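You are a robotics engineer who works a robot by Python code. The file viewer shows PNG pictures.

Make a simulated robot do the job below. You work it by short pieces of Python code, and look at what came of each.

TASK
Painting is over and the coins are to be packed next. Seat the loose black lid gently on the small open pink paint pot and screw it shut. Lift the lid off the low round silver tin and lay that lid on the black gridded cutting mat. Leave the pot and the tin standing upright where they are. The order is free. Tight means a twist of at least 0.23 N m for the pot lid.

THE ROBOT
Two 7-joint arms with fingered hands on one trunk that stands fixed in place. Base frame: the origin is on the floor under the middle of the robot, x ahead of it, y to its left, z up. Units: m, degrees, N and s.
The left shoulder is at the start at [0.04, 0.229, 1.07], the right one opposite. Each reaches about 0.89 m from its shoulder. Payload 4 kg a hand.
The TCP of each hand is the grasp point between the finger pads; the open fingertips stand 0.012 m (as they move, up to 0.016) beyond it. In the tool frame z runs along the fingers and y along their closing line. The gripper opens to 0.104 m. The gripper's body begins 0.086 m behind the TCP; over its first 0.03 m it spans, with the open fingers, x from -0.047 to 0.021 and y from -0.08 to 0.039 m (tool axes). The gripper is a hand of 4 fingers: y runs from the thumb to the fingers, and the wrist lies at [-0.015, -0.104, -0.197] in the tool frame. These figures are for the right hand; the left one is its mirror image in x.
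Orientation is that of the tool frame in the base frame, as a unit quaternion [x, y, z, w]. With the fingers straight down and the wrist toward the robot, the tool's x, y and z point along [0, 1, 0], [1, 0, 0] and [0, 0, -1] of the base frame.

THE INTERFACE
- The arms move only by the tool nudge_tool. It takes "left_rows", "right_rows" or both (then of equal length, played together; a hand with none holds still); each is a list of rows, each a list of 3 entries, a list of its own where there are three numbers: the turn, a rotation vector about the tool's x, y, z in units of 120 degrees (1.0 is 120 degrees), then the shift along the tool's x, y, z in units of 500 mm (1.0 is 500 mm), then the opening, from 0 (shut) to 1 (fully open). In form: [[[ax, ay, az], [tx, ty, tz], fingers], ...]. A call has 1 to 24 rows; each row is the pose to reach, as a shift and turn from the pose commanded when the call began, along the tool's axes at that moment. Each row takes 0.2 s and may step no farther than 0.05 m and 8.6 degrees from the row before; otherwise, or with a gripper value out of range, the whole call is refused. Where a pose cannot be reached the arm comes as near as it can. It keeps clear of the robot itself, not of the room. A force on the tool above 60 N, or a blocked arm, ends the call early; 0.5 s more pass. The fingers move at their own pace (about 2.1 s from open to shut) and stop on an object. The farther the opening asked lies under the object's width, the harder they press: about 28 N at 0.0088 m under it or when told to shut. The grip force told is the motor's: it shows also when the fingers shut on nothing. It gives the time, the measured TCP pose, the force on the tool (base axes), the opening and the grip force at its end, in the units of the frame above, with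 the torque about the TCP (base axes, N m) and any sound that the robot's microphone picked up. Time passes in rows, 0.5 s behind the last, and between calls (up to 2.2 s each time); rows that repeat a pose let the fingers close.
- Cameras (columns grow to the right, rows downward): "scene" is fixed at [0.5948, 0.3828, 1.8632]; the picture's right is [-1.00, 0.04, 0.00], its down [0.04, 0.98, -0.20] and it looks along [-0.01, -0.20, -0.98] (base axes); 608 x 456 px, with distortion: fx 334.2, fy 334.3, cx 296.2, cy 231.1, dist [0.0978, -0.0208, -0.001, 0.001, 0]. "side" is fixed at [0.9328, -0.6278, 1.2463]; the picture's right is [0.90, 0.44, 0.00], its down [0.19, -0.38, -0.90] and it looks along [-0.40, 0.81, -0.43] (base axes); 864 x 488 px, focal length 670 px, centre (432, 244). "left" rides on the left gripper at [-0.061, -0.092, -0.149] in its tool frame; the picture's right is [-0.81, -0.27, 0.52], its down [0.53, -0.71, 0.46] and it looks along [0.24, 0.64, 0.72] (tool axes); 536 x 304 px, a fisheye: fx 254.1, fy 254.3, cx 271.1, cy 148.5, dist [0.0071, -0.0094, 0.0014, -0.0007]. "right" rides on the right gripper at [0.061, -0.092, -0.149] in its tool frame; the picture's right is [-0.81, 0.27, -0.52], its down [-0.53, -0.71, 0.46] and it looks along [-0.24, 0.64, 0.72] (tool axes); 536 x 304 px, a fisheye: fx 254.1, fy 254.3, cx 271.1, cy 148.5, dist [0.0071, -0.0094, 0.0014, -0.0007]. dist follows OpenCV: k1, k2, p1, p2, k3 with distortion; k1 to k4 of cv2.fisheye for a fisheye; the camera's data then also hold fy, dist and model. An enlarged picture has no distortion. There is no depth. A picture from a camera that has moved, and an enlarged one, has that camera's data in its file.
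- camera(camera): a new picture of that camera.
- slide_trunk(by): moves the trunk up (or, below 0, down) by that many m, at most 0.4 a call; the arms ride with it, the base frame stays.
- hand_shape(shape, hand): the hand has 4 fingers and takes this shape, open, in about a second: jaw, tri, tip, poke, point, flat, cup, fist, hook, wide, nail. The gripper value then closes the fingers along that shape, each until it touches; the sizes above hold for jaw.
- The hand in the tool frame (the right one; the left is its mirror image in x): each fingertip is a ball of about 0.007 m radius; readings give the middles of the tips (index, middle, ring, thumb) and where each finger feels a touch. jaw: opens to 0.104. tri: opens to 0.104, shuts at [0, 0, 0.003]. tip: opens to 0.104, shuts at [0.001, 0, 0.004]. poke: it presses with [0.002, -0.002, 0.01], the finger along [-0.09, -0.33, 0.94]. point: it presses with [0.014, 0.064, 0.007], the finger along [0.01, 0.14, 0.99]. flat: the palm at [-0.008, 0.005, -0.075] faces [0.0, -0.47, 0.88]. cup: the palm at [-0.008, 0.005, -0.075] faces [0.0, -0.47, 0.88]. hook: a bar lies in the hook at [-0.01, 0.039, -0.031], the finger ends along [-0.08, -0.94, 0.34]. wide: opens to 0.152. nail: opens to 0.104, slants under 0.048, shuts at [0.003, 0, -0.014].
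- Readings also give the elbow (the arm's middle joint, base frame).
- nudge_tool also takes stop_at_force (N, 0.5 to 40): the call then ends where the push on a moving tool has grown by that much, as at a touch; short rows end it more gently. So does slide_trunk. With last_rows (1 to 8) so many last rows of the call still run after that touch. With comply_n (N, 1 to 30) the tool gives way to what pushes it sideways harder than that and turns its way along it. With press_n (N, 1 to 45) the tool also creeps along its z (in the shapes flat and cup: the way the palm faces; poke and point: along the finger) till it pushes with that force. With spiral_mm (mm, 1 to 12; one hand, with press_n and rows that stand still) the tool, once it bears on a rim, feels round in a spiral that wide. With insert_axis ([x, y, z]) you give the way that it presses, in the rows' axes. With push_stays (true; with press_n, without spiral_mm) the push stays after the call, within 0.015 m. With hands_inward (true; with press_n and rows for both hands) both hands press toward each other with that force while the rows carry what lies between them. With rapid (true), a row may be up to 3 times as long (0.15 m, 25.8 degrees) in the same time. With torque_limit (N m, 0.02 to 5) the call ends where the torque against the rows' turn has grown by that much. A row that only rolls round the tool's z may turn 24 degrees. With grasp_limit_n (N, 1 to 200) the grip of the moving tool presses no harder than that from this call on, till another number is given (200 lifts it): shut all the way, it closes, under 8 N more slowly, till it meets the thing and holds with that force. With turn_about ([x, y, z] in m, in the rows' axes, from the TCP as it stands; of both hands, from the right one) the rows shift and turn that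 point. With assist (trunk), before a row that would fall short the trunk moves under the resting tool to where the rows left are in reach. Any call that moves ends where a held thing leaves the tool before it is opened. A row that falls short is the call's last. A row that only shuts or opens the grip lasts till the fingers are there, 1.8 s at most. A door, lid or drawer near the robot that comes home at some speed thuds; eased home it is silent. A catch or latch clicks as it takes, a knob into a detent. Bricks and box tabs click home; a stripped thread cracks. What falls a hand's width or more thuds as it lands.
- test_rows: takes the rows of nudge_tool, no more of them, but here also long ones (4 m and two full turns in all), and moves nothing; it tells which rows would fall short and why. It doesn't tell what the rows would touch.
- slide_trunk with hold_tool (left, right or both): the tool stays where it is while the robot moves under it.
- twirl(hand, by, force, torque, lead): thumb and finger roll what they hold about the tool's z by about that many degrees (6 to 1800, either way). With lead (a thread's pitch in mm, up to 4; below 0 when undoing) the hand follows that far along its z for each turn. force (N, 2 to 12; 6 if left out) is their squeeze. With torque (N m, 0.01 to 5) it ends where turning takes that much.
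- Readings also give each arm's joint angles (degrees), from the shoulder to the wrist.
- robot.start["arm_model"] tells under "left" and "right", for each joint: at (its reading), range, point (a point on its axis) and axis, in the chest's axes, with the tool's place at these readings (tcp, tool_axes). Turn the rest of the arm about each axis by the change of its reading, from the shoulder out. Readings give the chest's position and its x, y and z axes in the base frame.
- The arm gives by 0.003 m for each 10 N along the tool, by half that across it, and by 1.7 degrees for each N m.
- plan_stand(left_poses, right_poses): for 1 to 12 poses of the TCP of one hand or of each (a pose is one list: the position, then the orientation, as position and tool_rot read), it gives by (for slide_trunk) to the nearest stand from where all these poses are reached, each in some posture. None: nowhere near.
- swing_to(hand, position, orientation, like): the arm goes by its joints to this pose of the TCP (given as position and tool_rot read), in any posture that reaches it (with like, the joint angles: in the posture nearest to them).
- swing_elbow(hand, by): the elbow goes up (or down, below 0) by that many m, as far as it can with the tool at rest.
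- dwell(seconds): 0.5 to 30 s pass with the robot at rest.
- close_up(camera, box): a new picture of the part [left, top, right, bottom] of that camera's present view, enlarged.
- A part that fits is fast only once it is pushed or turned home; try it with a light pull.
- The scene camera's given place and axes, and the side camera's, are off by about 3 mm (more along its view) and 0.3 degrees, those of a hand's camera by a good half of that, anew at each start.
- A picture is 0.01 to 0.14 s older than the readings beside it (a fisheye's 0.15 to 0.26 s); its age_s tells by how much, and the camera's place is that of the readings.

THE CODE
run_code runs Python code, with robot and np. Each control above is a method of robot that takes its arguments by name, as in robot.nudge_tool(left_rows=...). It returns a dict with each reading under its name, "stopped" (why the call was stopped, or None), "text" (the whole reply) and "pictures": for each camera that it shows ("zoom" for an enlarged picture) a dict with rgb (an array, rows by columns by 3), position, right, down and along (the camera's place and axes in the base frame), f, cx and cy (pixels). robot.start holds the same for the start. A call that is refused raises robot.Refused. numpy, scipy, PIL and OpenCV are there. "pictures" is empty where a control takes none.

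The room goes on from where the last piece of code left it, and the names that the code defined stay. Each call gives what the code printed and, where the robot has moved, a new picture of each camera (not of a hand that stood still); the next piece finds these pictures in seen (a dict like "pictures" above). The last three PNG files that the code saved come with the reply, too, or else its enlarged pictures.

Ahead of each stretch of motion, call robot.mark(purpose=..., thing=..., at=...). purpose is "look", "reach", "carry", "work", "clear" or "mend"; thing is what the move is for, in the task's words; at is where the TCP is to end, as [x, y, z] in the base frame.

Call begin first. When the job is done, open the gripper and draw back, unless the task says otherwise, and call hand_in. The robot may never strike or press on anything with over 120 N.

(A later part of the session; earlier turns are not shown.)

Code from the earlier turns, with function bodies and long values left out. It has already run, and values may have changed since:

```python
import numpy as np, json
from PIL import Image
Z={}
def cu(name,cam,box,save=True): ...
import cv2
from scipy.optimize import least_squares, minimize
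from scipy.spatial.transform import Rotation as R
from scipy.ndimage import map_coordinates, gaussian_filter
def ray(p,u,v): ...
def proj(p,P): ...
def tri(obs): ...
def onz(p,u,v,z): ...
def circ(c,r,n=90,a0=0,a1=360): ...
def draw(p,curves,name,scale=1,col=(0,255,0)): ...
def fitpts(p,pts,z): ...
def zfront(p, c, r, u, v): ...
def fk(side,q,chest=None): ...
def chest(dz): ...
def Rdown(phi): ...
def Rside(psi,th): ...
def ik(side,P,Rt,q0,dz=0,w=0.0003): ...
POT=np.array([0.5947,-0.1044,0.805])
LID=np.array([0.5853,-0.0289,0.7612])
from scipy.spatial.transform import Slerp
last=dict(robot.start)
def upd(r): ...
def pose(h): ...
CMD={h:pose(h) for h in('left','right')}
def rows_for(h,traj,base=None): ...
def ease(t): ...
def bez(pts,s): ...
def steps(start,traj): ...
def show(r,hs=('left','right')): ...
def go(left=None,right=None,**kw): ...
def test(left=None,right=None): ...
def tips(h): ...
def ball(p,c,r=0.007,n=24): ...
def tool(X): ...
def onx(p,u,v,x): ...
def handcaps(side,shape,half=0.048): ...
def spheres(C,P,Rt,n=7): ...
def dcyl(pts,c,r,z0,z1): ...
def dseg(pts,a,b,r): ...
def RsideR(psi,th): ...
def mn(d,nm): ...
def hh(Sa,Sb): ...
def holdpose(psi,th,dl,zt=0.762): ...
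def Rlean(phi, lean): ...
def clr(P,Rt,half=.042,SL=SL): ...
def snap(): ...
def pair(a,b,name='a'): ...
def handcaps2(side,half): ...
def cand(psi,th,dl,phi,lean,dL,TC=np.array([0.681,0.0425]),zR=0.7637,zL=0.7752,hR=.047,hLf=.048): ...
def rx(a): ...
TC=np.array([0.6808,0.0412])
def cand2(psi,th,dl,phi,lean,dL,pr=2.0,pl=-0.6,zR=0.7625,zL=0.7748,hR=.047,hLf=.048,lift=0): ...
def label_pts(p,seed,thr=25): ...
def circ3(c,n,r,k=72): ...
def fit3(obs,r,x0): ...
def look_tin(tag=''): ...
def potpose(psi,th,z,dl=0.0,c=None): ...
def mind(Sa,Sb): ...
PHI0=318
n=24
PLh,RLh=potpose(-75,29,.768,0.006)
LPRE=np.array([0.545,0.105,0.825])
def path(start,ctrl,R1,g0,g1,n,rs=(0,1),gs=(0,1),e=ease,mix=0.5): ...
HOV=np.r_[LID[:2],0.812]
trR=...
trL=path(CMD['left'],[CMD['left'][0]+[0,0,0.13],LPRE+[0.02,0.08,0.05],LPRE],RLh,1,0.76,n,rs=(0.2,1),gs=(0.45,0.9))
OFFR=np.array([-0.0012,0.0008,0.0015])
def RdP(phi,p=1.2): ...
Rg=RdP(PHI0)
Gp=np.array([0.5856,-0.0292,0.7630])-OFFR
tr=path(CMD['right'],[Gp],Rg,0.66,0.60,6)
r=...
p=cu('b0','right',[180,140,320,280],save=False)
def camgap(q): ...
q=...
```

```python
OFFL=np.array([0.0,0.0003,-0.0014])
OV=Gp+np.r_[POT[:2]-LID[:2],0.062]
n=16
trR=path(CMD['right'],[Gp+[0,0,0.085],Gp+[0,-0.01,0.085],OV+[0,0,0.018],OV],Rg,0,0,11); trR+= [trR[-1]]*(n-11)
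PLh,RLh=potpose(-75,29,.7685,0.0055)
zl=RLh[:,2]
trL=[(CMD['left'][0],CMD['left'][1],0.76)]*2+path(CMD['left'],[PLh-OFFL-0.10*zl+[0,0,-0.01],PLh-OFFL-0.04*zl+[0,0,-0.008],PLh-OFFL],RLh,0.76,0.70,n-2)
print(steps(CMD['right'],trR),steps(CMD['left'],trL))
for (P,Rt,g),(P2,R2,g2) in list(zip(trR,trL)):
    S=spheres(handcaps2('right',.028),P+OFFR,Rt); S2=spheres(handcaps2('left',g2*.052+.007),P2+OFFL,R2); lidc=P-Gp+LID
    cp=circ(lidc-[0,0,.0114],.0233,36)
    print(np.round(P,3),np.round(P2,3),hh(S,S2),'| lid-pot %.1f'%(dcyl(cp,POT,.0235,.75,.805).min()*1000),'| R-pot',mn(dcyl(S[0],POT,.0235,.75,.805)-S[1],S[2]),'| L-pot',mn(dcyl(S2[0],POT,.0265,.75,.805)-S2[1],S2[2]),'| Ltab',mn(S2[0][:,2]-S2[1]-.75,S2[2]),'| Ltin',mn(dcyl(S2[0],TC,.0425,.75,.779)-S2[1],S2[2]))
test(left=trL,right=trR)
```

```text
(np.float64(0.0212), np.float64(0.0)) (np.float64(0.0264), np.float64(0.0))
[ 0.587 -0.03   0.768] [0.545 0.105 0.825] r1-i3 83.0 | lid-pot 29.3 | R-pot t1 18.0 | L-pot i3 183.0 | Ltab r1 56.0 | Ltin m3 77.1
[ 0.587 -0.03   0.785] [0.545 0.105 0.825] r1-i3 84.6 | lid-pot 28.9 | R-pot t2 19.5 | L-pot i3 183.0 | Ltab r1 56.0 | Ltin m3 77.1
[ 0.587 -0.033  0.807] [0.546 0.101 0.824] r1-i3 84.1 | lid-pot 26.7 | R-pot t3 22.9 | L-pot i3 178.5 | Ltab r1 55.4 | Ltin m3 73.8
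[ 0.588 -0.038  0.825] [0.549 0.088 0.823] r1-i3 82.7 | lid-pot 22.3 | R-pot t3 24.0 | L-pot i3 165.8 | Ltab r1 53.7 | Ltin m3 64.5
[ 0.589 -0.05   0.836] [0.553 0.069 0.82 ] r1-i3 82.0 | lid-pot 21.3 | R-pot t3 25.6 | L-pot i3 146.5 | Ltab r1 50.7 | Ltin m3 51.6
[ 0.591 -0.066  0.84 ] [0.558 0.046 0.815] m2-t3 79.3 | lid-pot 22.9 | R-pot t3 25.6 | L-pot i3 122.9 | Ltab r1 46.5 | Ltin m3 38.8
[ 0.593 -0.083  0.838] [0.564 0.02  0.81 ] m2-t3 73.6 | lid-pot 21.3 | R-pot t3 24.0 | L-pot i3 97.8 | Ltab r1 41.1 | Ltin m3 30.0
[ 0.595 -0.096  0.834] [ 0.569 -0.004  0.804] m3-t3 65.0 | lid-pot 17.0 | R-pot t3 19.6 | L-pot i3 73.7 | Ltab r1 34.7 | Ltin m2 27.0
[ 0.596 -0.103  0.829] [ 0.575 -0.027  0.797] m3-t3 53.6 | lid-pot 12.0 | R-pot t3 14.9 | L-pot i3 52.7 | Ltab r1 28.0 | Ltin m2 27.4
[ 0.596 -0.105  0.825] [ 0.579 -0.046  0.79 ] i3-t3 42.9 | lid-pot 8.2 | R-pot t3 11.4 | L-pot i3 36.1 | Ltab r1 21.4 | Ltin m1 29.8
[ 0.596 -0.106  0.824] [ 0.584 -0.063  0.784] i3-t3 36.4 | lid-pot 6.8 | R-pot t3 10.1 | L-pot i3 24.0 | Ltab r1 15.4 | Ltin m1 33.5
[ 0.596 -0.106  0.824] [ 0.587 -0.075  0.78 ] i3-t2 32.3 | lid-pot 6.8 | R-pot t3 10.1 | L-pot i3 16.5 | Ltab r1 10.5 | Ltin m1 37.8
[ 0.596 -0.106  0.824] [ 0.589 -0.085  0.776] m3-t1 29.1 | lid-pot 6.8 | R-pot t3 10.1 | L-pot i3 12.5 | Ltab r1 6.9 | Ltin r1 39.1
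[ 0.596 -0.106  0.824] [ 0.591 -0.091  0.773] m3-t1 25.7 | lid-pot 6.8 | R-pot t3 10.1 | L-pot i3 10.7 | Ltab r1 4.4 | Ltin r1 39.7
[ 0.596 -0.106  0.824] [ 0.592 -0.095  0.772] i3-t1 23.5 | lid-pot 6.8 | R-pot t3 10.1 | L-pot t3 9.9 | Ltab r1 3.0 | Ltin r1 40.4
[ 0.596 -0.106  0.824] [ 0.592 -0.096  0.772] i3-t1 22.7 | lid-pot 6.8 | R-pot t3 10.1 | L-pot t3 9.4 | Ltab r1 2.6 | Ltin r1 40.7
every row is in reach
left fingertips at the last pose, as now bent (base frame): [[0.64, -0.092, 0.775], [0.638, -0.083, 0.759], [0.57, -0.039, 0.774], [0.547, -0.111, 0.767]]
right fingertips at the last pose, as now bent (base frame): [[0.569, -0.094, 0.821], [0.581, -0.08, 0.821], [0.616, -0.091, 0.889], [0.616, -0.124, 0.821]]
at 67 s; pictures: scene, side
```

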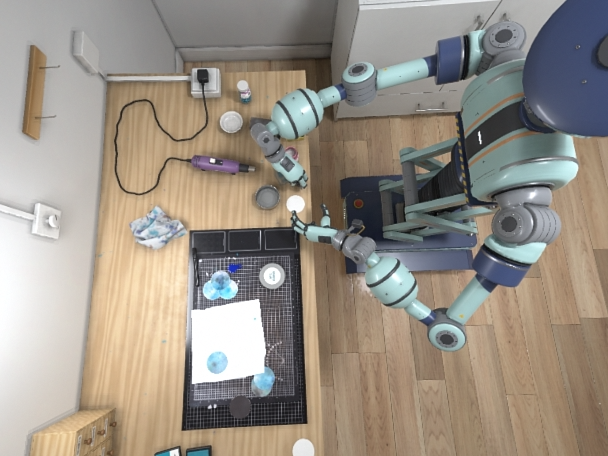

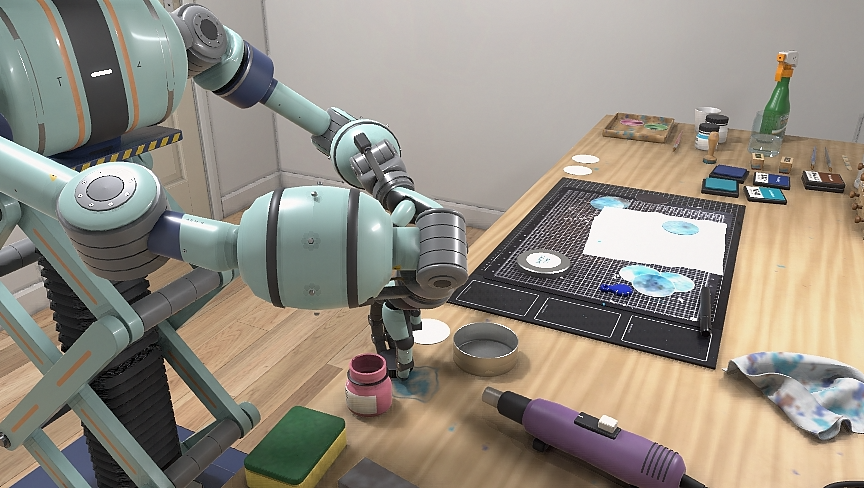

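```python
robot.mark(purpose="carry",thing="loose black lid (left hand comes to hold the pink pot)",at=[0.5947,-0.1044,0.8245])
PLc=PLh-OFFL+[0,0,0.0015]
trL=[(CMD['left'][0],CMD['left'][1],0.76)]*2+path(CMD['left'],[PLc-0.10*zl+[0,0,-0.01],PLc-0.04*zl+[0,0,-0.008],PLc],RLh,0.76,0.70,n-2)
r=go(left=trL,right=trR); show(r); print(tips('left')); print(tips('right'))
p=cu('a0','side',[315,305,475,425],save=False); draw(p,[ball(p,c) for c in tips('left')[[0,1,3]]]+[circ(POT,.0205)],'a')
p=cu('c0','left',[220,110,380,280],save=False); draw(p,[circ(POT,.0205)],'c',2)
p=cu('b0','right',[170,130,330,290],save=False); draw(p,[circ(POT,.0205)],'b',2)
```

```text
stopped: None t 71.1
left P [0.5927, -0.0955, 0.77] q [0.527, 0.682, -0.307, 0.403] F [0.6, 0.3, -1.1] M [-0.01, 0.01, 0.04] gap 0.0725 grip 0.1
   tips [[-0.0079, 0.0435, 0.0034], [0.0093, 0.0442, 0.0039], [0.0256, -0.0069, -0.0557], [-0.0001, -0.0444, 0.0025]] j [31.4, 13.6, -49.7, 97.5, 7.0, -43.1, 98.0]
right P [0.5943, -0.1056, 0.8255] q [-0.408, 0.913, 0.009, -0.006] F [0.2, -0.2, -0.5] M [0.01, 0.01, 0.01] gap 0.0389 grip 8.2
   tips [[0.0083, 0.0256, 0.0037], [-0.008, 0.0241, 0.0041], [-0.0252, -0.0048, -0.0646], [0.0009, -0.0283, 0.0029]] j [77.9, 13.3, -66.4, 43.2, 103.2, -106.9, -104.7]
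{'right_touch': [[0.0074, 0.0212, 0.0038], [-0.0082, 0.0207, 0.0036], None, [-0.0005, -0.0241, 0.0043]], "left joints allow a turn about the tool's z of": [340.0, -160.0], "right joints allow a turn about the tool's z of": [280.0, -10.0]}
[[ 0.63646489 -0.09097303  0.77551007]
 [ 0.63520288 -0.08310421  0.76024348]
 [ 0.57037485 -0.03818431  0.77468614]
 [ 0.55035411 -0.10900916  0.76860414]]
[[ 0.56962921 -0.09466668  0.82237681]
 [ 0.58161198 -0.08351893  0.82188604]
 [ 0.61586665 -0.09077254  0.88989151]
 [ 0.6147241  -0.12511202  0.82200038]]
a0 (488, 864, 3) 2726.2 582.5 -248.1
c0 (536, 536, 3) 693.4 170.1 112.4
b0 (536, 536, 3) 725.5 343.8 55.8
at 71 s; pictures: scene, right, left, side, a.png, c.png, b.png
```

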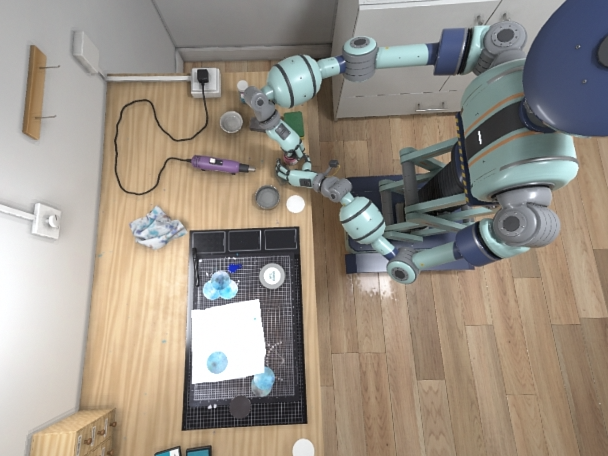

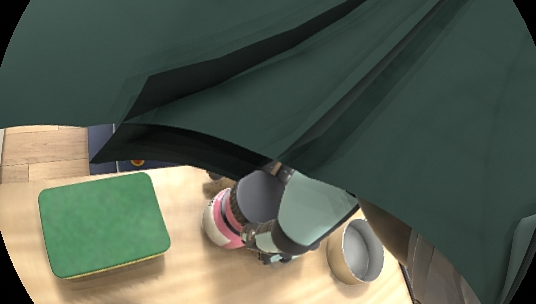

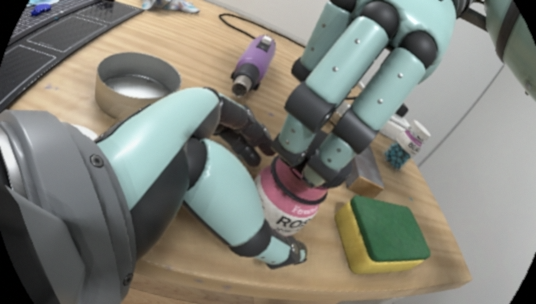

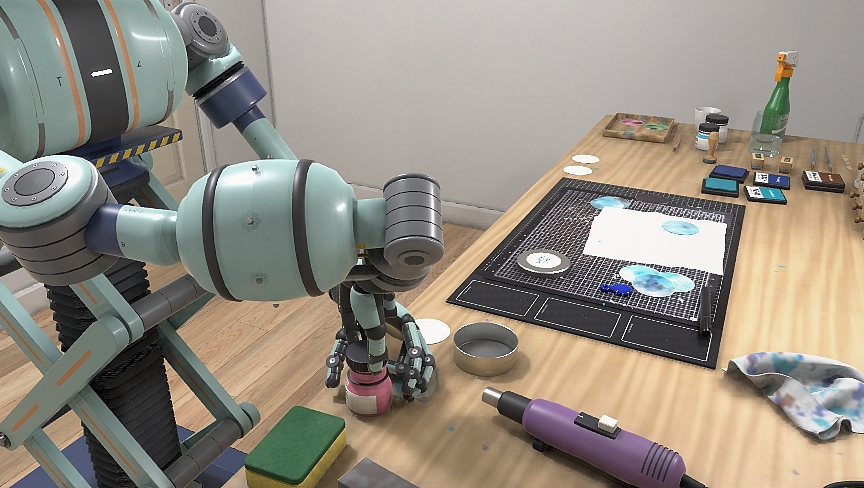

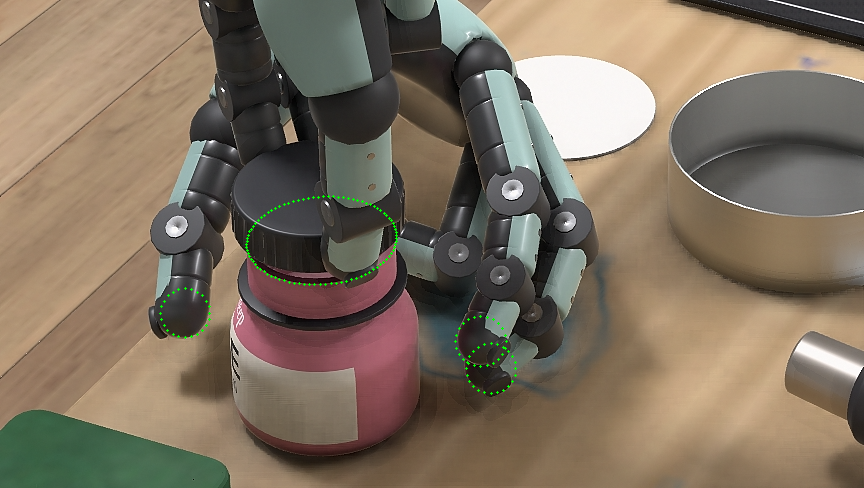

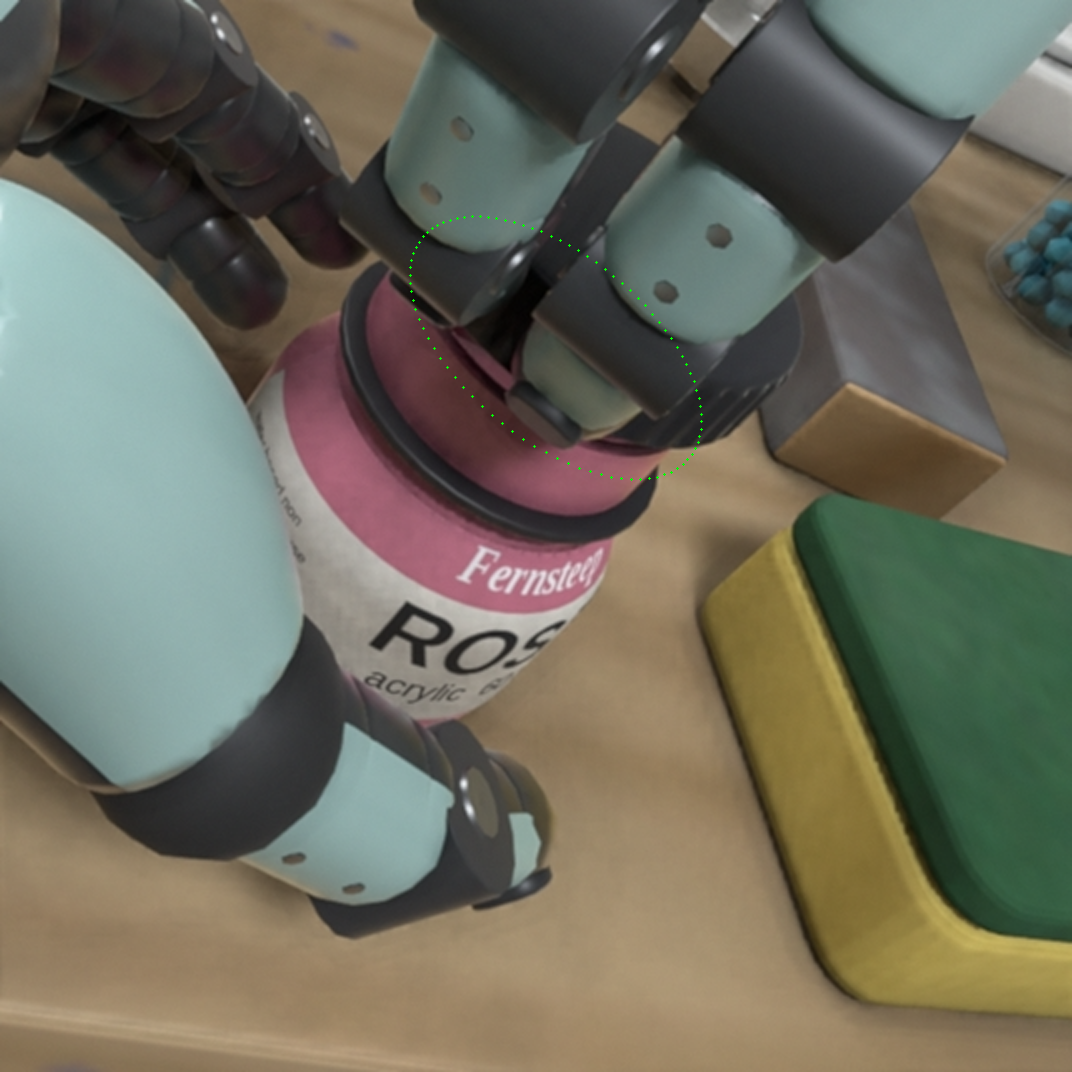

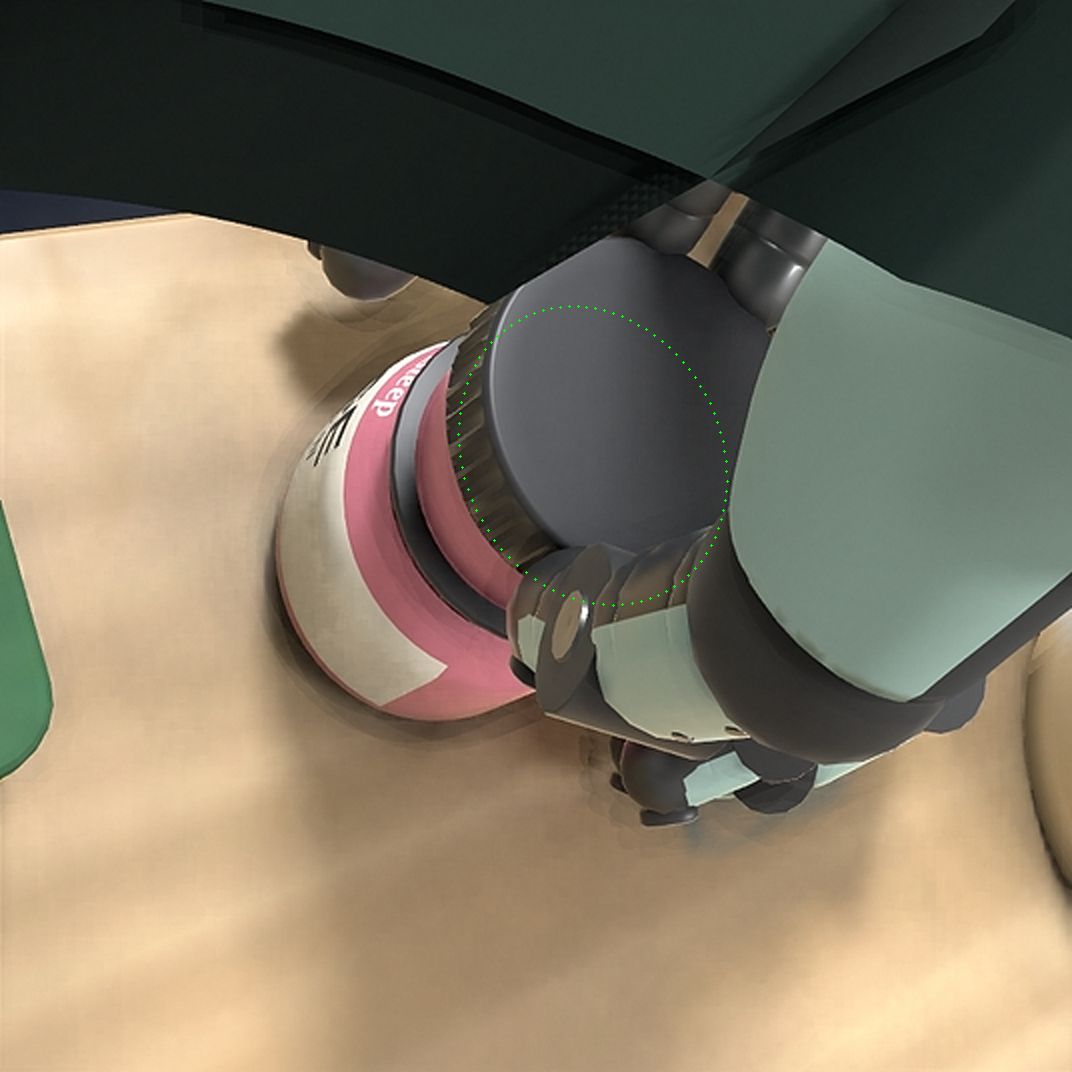

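```python
robot.mark(purpose="reach",thing="pink paint pot, to hold it",at=[0.5927,-0.0955,0.771])
r=go(left=[(PLc,RLh,0.0)]*3,grasp_limit_n=20); show(r); print(tips('left'))
p=cu('a0','side',[300,335,444,417],save=False); draw(p,[circ(POT,.0205)],'a')
p=cu('c0','left',[240,130,350,240],save=False); draw(p,[],'c',2)
p=cu('b0','right',[195,150,305,260],save=False); draw(p,[],'b',2)
```

```text
stopped: None t 73.0
left P [0.5928, -0.0955, 0.7703] q [0.527, 0.682, -0.307, 0.403] F [-0.2, -0.7, 0.5] M [-0.03, 0.02, -0.03] gap 0.0418 grip 19.7
   tips [[-0.0091, 0.0298, 0.004], [0.0089, 0.0266, 0.004], [0.0256, -0.0066, -0.0592], [-0.0003, -0.03, 0.0029]] j [31.4, 13.6, -49.7, 97.5, 7.0, -43.1, 98.0]
right P [0.5943, -0.1056, 0.8255] q [-0.408, 0.913, 0.009, -0.006] F [0.4, 0.4, -0.6] M [-0.04, -0.01, 0.0] gap 0.0389 grip 8.1
   tips [[0.0083, 0.0256, 0.0037], [-0.008, 0.0241, 0.0041], [-0.0252, -0.0048, -0.0646], [0.0009, -0.0283, 0.0029]] j [77.9, 13.3, -66.4, 43.2, 103.2, -106.9, -104.7]
{'left_mean force': [-0.05, -0.19, 0.18], 'left_touch': [[-0.0092, 0.0246, 0.0059], [0.007, 0.0225, 0.0059], None, [-0.0006, -0.0249, 0.0044]], 'right_mean force': [0.02, -0.03, -0.06], 'right_touch': [[0.0067, 0.0209, 0.0041], [-0.0083, 0.0205, 0.0038], None, [-0.001, -0.0239, 0.0044]], "left joints allow a turn about the tool's z of": [340.0, -160.0]}
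[[ 0.6235994  -0.09554814  0.77648422]
 [ 0.61835854 -0.08787721  0.76073841]
 [ 0.56997309 -0.03515388  0.77669046]
 [ 0.56448956 -0.10575926  0.76897095]]
a0 (488, 864, 3) 3989.6 789.1 -541.6
c0 (536, 536, 3) 1154.8 148.4 86.5
b0 (536, 536, 3) 1121.5 372.9 -7.1
at 73 s; pictures: scene, left, side, a.png, c.png, b.png
```

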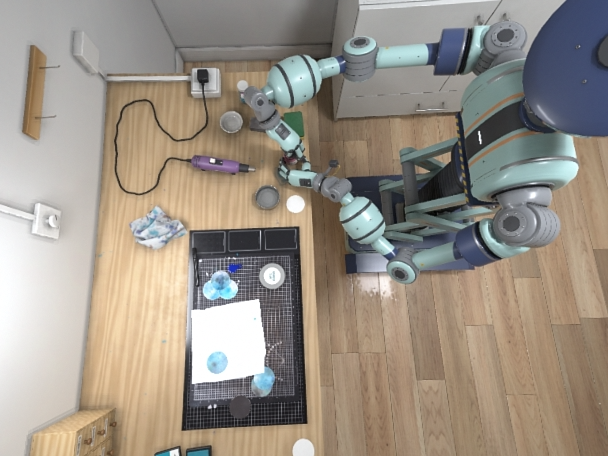

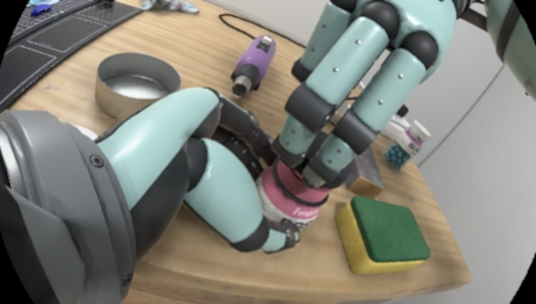

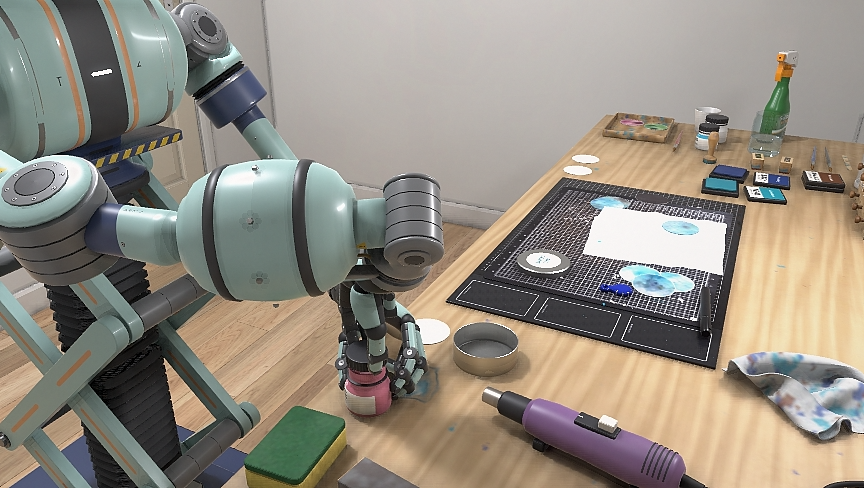

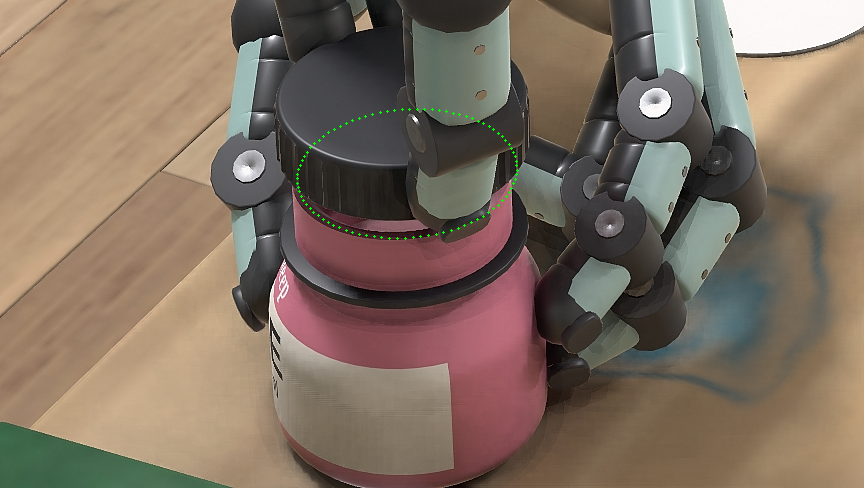

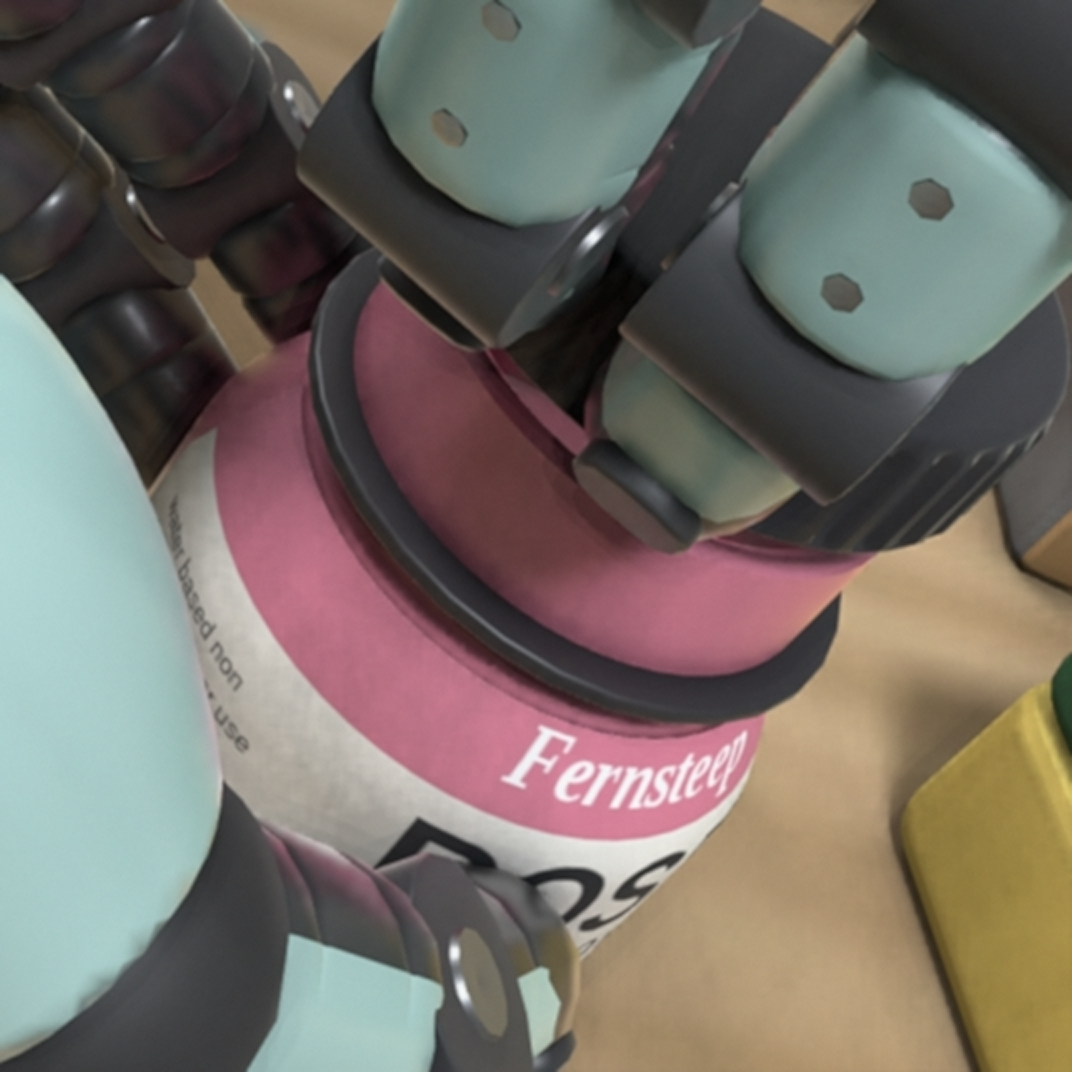

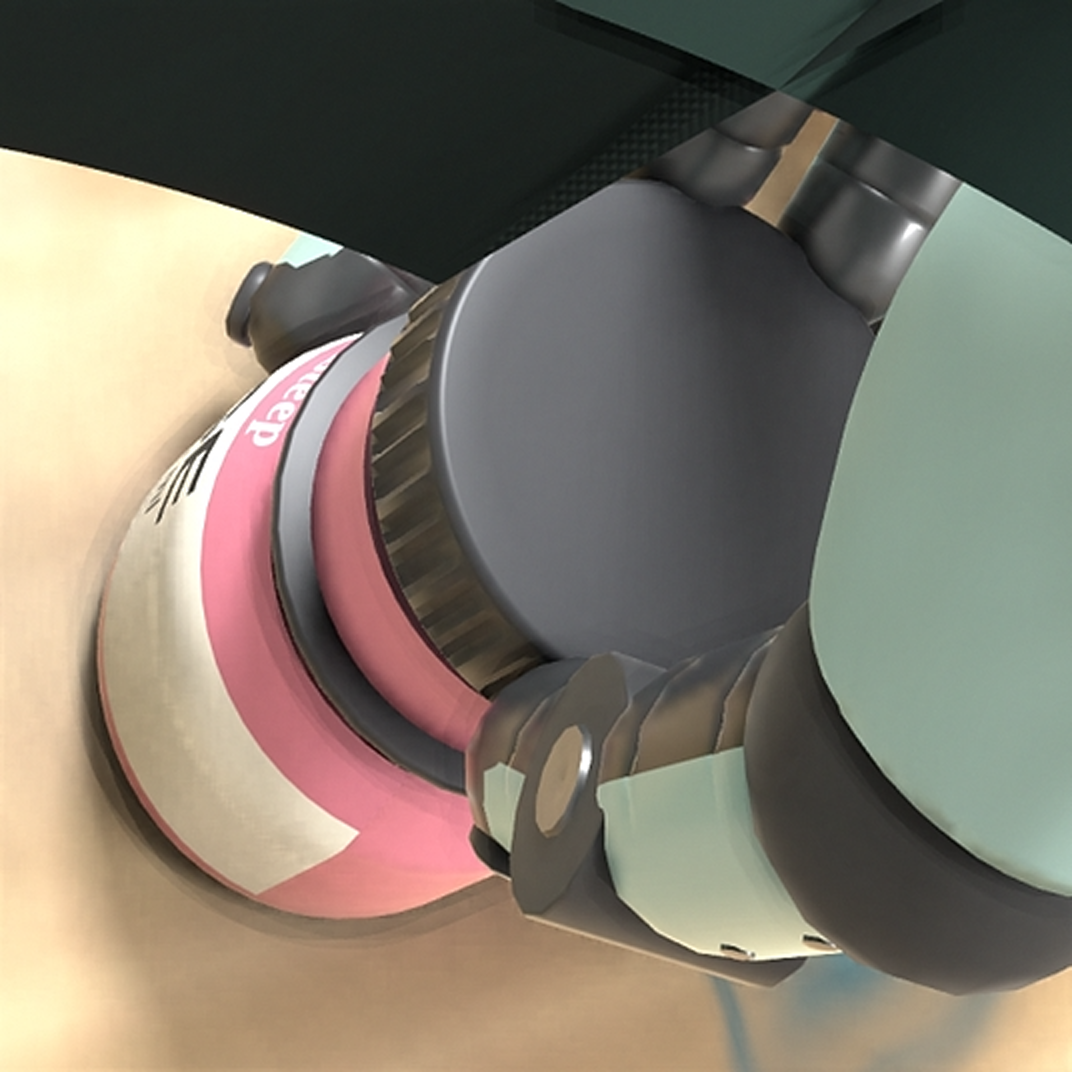

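```python
def edgefit(p,c0,r,arcs,win=6,it=3,free=(0,1),sig=1.0):
    g=gaussian_filter(p['rgb'].astype(float),(sig,sig,0)); c=np.array(c0,float); allp=None
    for k in range(it):
        pts=[]
        for a0,a1 in arcs:
            n=max(4,int((a1-a0)/3)); C=circ(c,r,n,a0,a1); U=proj(p,C); T=np.gradient(U,axis=0); T/=np.linalg.norm(T,axis=1)[:,None]; N=np.stack([T[:,1],-T[:,0]],1)
            s=np.arange(-win,win+.01,.25)
            for u,nn in zip(U,N):
                xy=u+np.outer(s,nn); pr=np.stack([map_coordinates(g[...,ch],[xy[:,1],xy[:,0]],order=1) for ch in range(3)],1)
                d=np.linalg.norm(np.gradient(pr,axis=0),axis=1); pts.append(xy[np.argmax(d)])
        P=np.array([onz(p,u,v,c[2])[:2] for u,v in pts])
        s_=least_squares(lambda q:(np.linalg.norm(P-q,axis=1)-r)*1000,c[:2],loss='soft_l1',f_scale=0.1,x_scale=1e-3); c[:2]=s_.x; win=max(3,win-2)
    return c,np.median(np.abs(s_.fun)),np.array(pts)
def mark_pts(p,sets,name,scale=2):
    im=cv2.resize(p['rgb'].copy(),None,fx=scale,fy=scale,interpolation=cv2.INTER_CUBIC)
    for pts,col in sets:
        for u,v in pts: cv2.circle(im,(int(round((u+.5)*scale-.5)),int(round((v+.5)*scale-.5))),1,col,-1)
    Image.fromarray(im).save(name+'.png')
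A,B=Z['a0'],Z['b0']
zl_=0.7612+0.062
print('side lid',fitpts(A,[(278,101),(400,166),(330,156),(385,27),(310,48),(522,95)],zl_))
print('side flange',fitpts(A,[(281,236),(400,301),(528,228),(330,287),(490,279)],0.7937))
print('right lid',fitpts(B,[(215,200),(222,150),(240,285),(275,330),(325,90),(390,118),(435,160)],zl_))
print('right flange',fitpts(B,[(137,260),(150,195),(150,322),(180,367),(225,394),(185,165)],0.7937))
cl,e1,p1=edgefit(A,[.5943,-.1052,zl_],.0229,[(130,205),(225,295)],win=7); cf,e2,p2=edgefit(A,[.5941,-.1048,.7937],.0235,[(215,385)],win=5)
print(cl,e1,cf,e2); mark_pts(A,[(p1,(0,255,0)),(p2,(255,255,0))],'a',2)
```

```text
side lid (array([ 0.5946, -0.1054,  0.0228]), np.float64(0.0007))
side flange (array([ 0.5948, -0.1056,  0.0233]), np.float64(0.0005))
right lid (array([ 0.5943, -0.1067,  0.023 ]), np.float64(0.0005))
right flange (array([ 0.5933, -0.1076,  0.023 ]), np.float64(0.0005))
[ 0.59492155 -0.1052121   0.8232    ] 0.08684415459546575 [ 0.59427788 -0.10556267  0.7937    ] 0.3006724702621869
at 73 s; pictures: a.png
```

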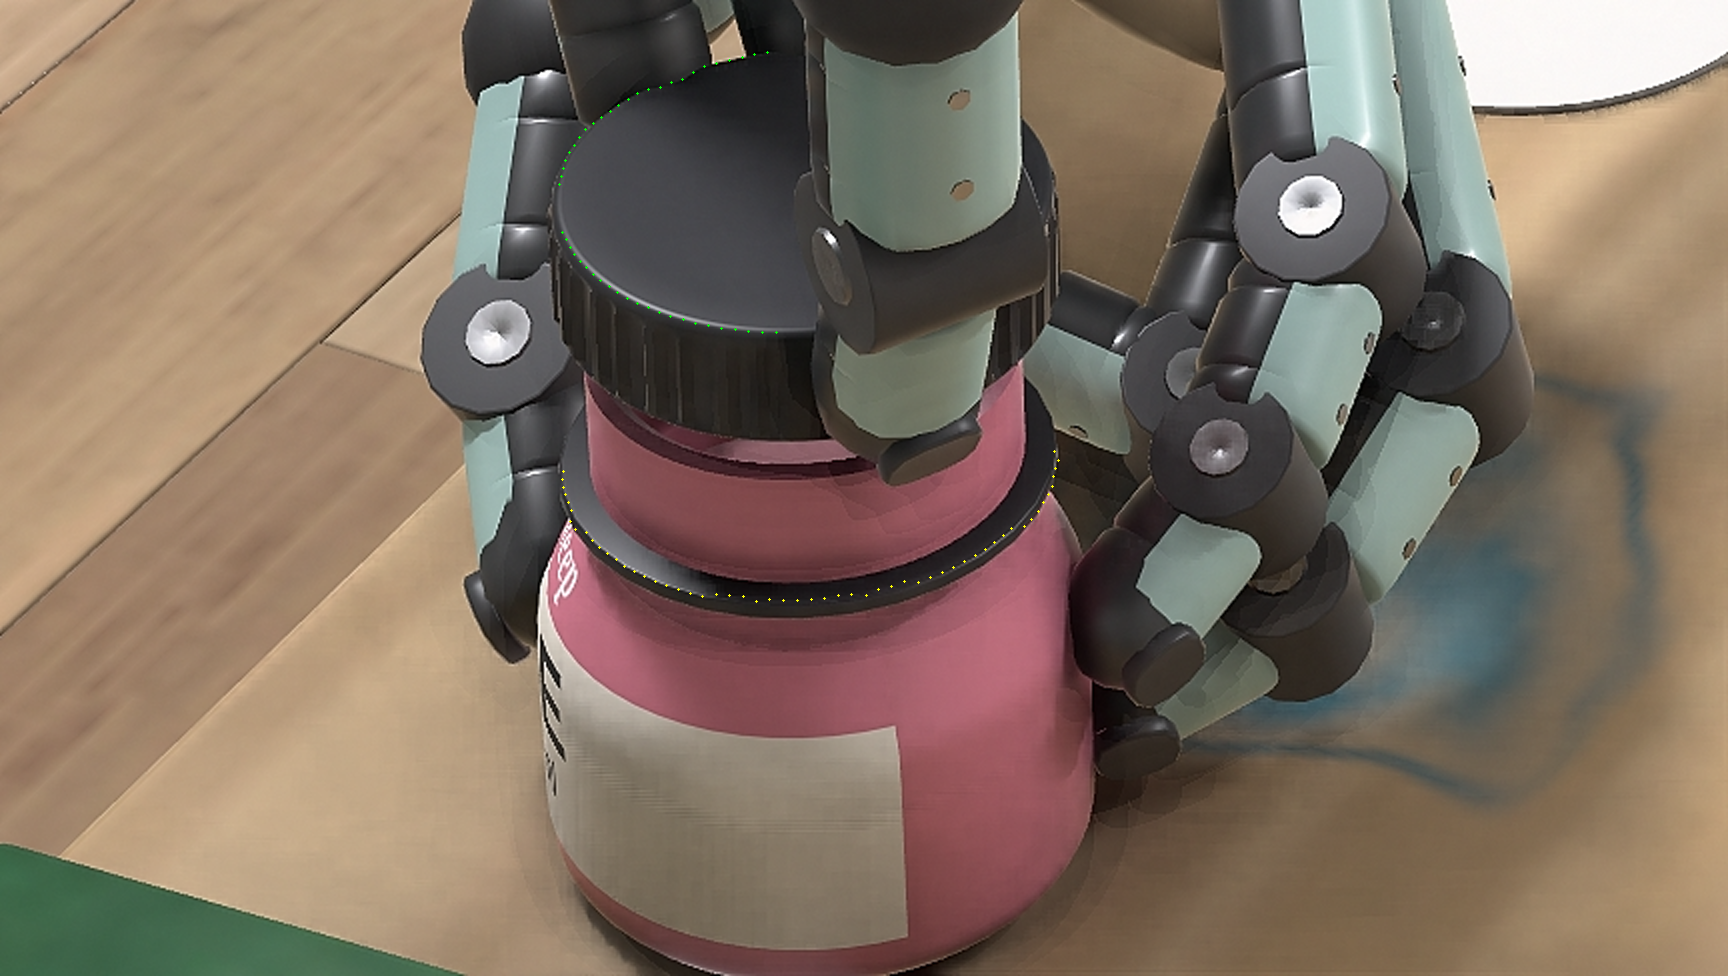

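```python
def onx2(p,u,v,x,h):
    P,Rt=pose(h); o,d=ray(p,u,v); o=Rt.T@(o-P); d=Rt.T@d; t=o+d*(x-o[0])/d[0]; X=P+Rt@t
    rel=X[:2]-np.array([.5944,-.1055]); return 'tool %s r %.4f az %.0f z %.4f'%(np.round(t,4),np.linalg.norm(rel),np.degrees(np.arctan2(rel[1],rel[0]))%360,X[2])
print('L iPIP hub',onx2(A,655,102,-.020,'left')); print('L iDIP hub',onx2(A,609,222,-.0175,'left')); print('L tIP hub',onx2(A,249,165,-.012,'left')); print('L mPIP hub',onx2(A,718,160,0,'left'))
C=Z['c0']; print('R mDIP hub',onx2(C,295,122,0.0,'right'),'R iDIP top corner',onx2(C,413,251,0.017,'right'))
cu('c1','left',[250,0,450,200],save=False); Image.fromarray(Z['c1']['rgb']).resize((1072,1072)).save('c.png')
cu('d0','scene',[255,130,335,190],save=False); draw(Z['d0'],[],'d',2)
```

```text
L iPIP hub tool [-0.02    0.0403 -0.0358] r 0.0519 az 52 z 0.8055
L iDIP hub tool [-0.0175  0.0358 -0.0112] r 0.0384 az 32 z 0.7913
L tIP hub tool [-0.012  -0.0383 -0.0167] r 0.0419 az 168 z 0.7887
L mPIP hub tool [ 0.      0.0506 -0.0346] r 0.0654 az 53 z 0.7874
R mDIP hub tool [ 0.      0.0597 -0.0182] r 0.0593 az 138 z 0.8449 R iDIP top corner tool [ 0.017   0.3807 -0.2115] r 0.3764 az 141 z 1.0451
c1 (536, 536, 3) 490.1 45.9 410.2
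d0 (454, 608, 3) 2548.9 313.2 765.0
at 73 s; pictures: c.png, d.png
```

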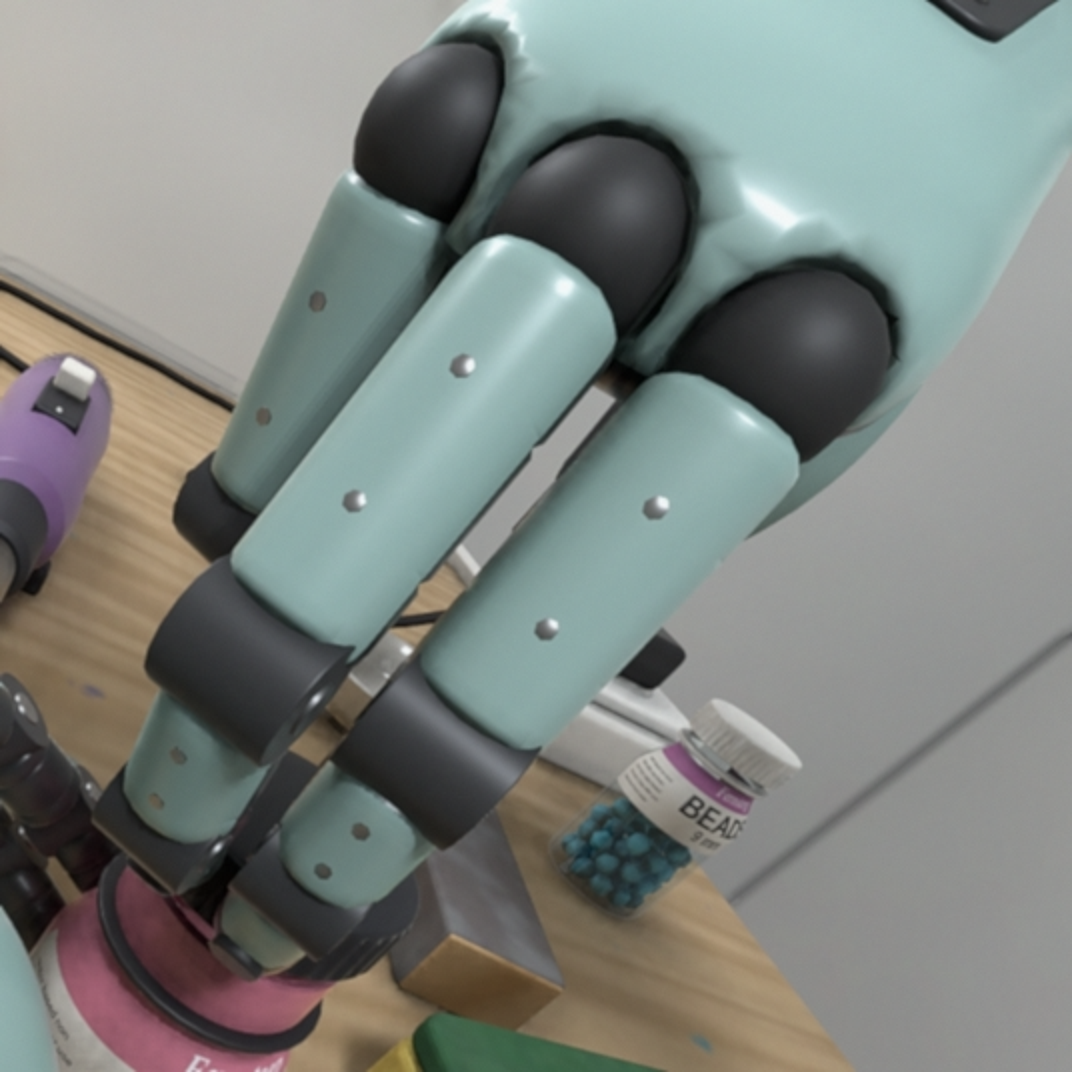

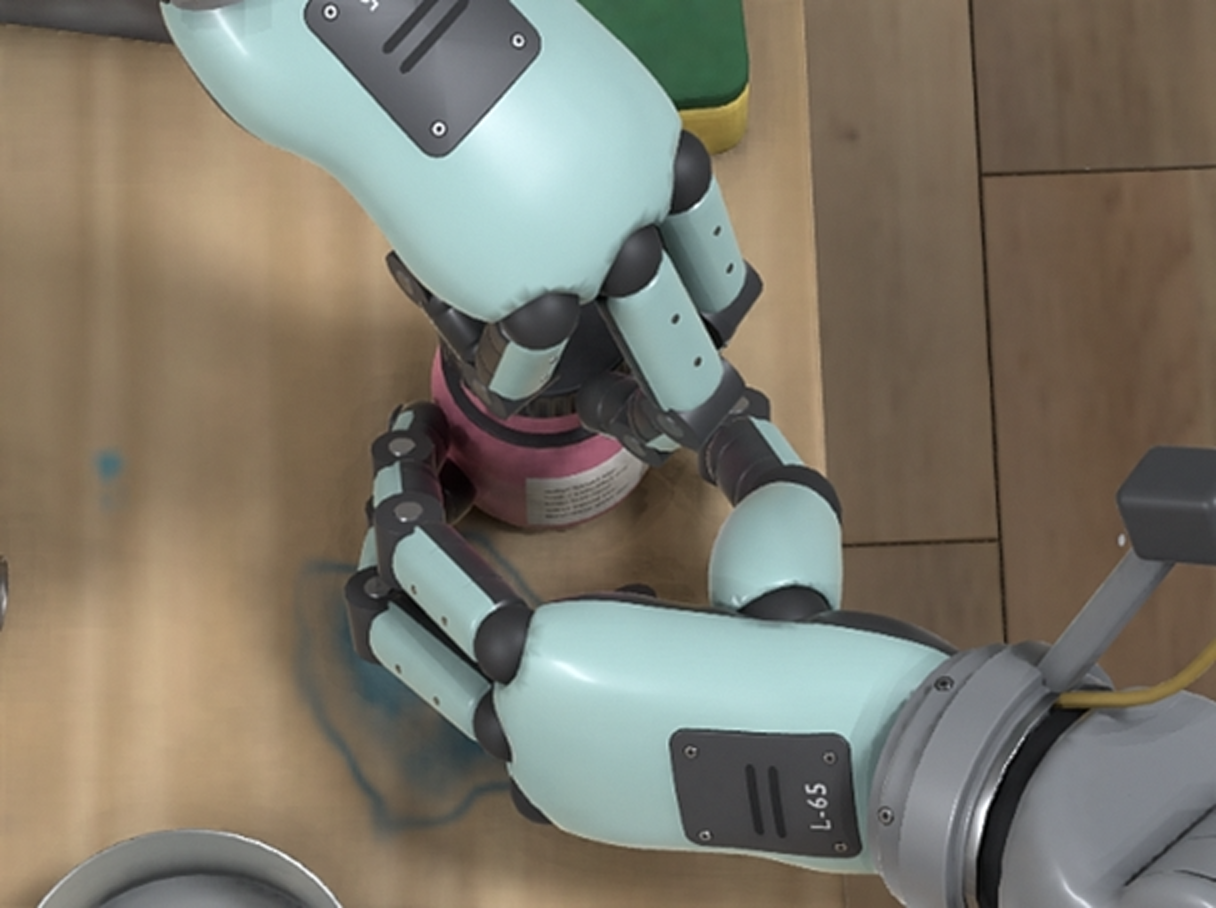

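```python
robot.mark(purpose="carry",thing="loose black lid, onto the pink pot",at=[0.5943,-0.1058,0.812])
S0=CMD['right'][0]+[-0.0005,-0.0005,0]
tr=[(S0-[0,0,d],Rg,0) for d in (0.003,0.0055,0.0075,0.0095,0.011,0.0125,0.014,0.0155,0.017)]
r=go(right=tr,stop_at_force=2.0); show(r)
p=cu('a0','side',[300,335,444,417],save=True)
p=cu('c0','left',[240,130,350,240],save=False); p=cu('b0','right',[195,150,305,260],save=False)
Image.fromarray(np.hstack([Z['b0']['rgb'],Z['c0']['rgb']])).resize((1608,804)).save('b.png')
```

```text
stopped: stopped in row 6 (right hand): the force on the tool changed by as much as was asked; the commanded pose now lies on the row's line, as far along as the tool got t 74.7
left P [0.5925, -0.0956, 0.7717] q [0.527, 0.682, -0.307, 0.403] F [-0.5, -0.5, 1.7] M [-0.03, 0.01, 0.0] gap 0.0394 grip 20.2
   tips [[-0.0091, 0.0298, 0.004], [0.0089, 0.0266, 0.004], [0.0247, -0.0038, -0.0658], [-0.0003, -0.03, 0.0029]] j [31.5, 13.7, -49.7, 97.6, 7.1, -43.1, 98.0]
right P [0.5946, -0.1065, 0.8151] q [-0.408, 0.913, 0.008, -0.005] F [0.3, -0.4, -2.8] M [-0.01, -0.03, 0.01] gap 0.0384 grip 8.8
   tips [[0.0083, 0.0256, 0.0037], [-0.008, 0.0241, 0.0041], [-0.0251, -0.0036, -0.0663], [0.0009, -0.0283, 0.0029]] j [77.1, 13.3, -66.4, 43.1, 102.6, -106.4, -105.3]
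{'left_touch': [[-0.0106, 0.024, 0.0051], [0.0086, 0.0227, 0.0059], None, [-0.0009, -0.0256, 0.0045]], 'right_touch': [[0.0064, 0.0214, 0.0041], [-0.0083, 0.0199, 0.0044], None, [0.0, -0.0235, 0.0044]], "right joints allow a turn about the tool's z of": [280.0, -10.0], 'stopped in row 6 (right hand)': "the force on the tool changed by as much as was asked; the commanded pose now lies on the row's line, as far along as the tool got"}
a0 (488, 864, 3) 3989.6 789.1 -541.6
c0 (536, 536, 3) 1154.8 148.4 86.5
b0 (536, 536, 3) 1121.5 372.9 -7.1
at 75 s; pictures: scene, right, side, a0.png, b.png
```

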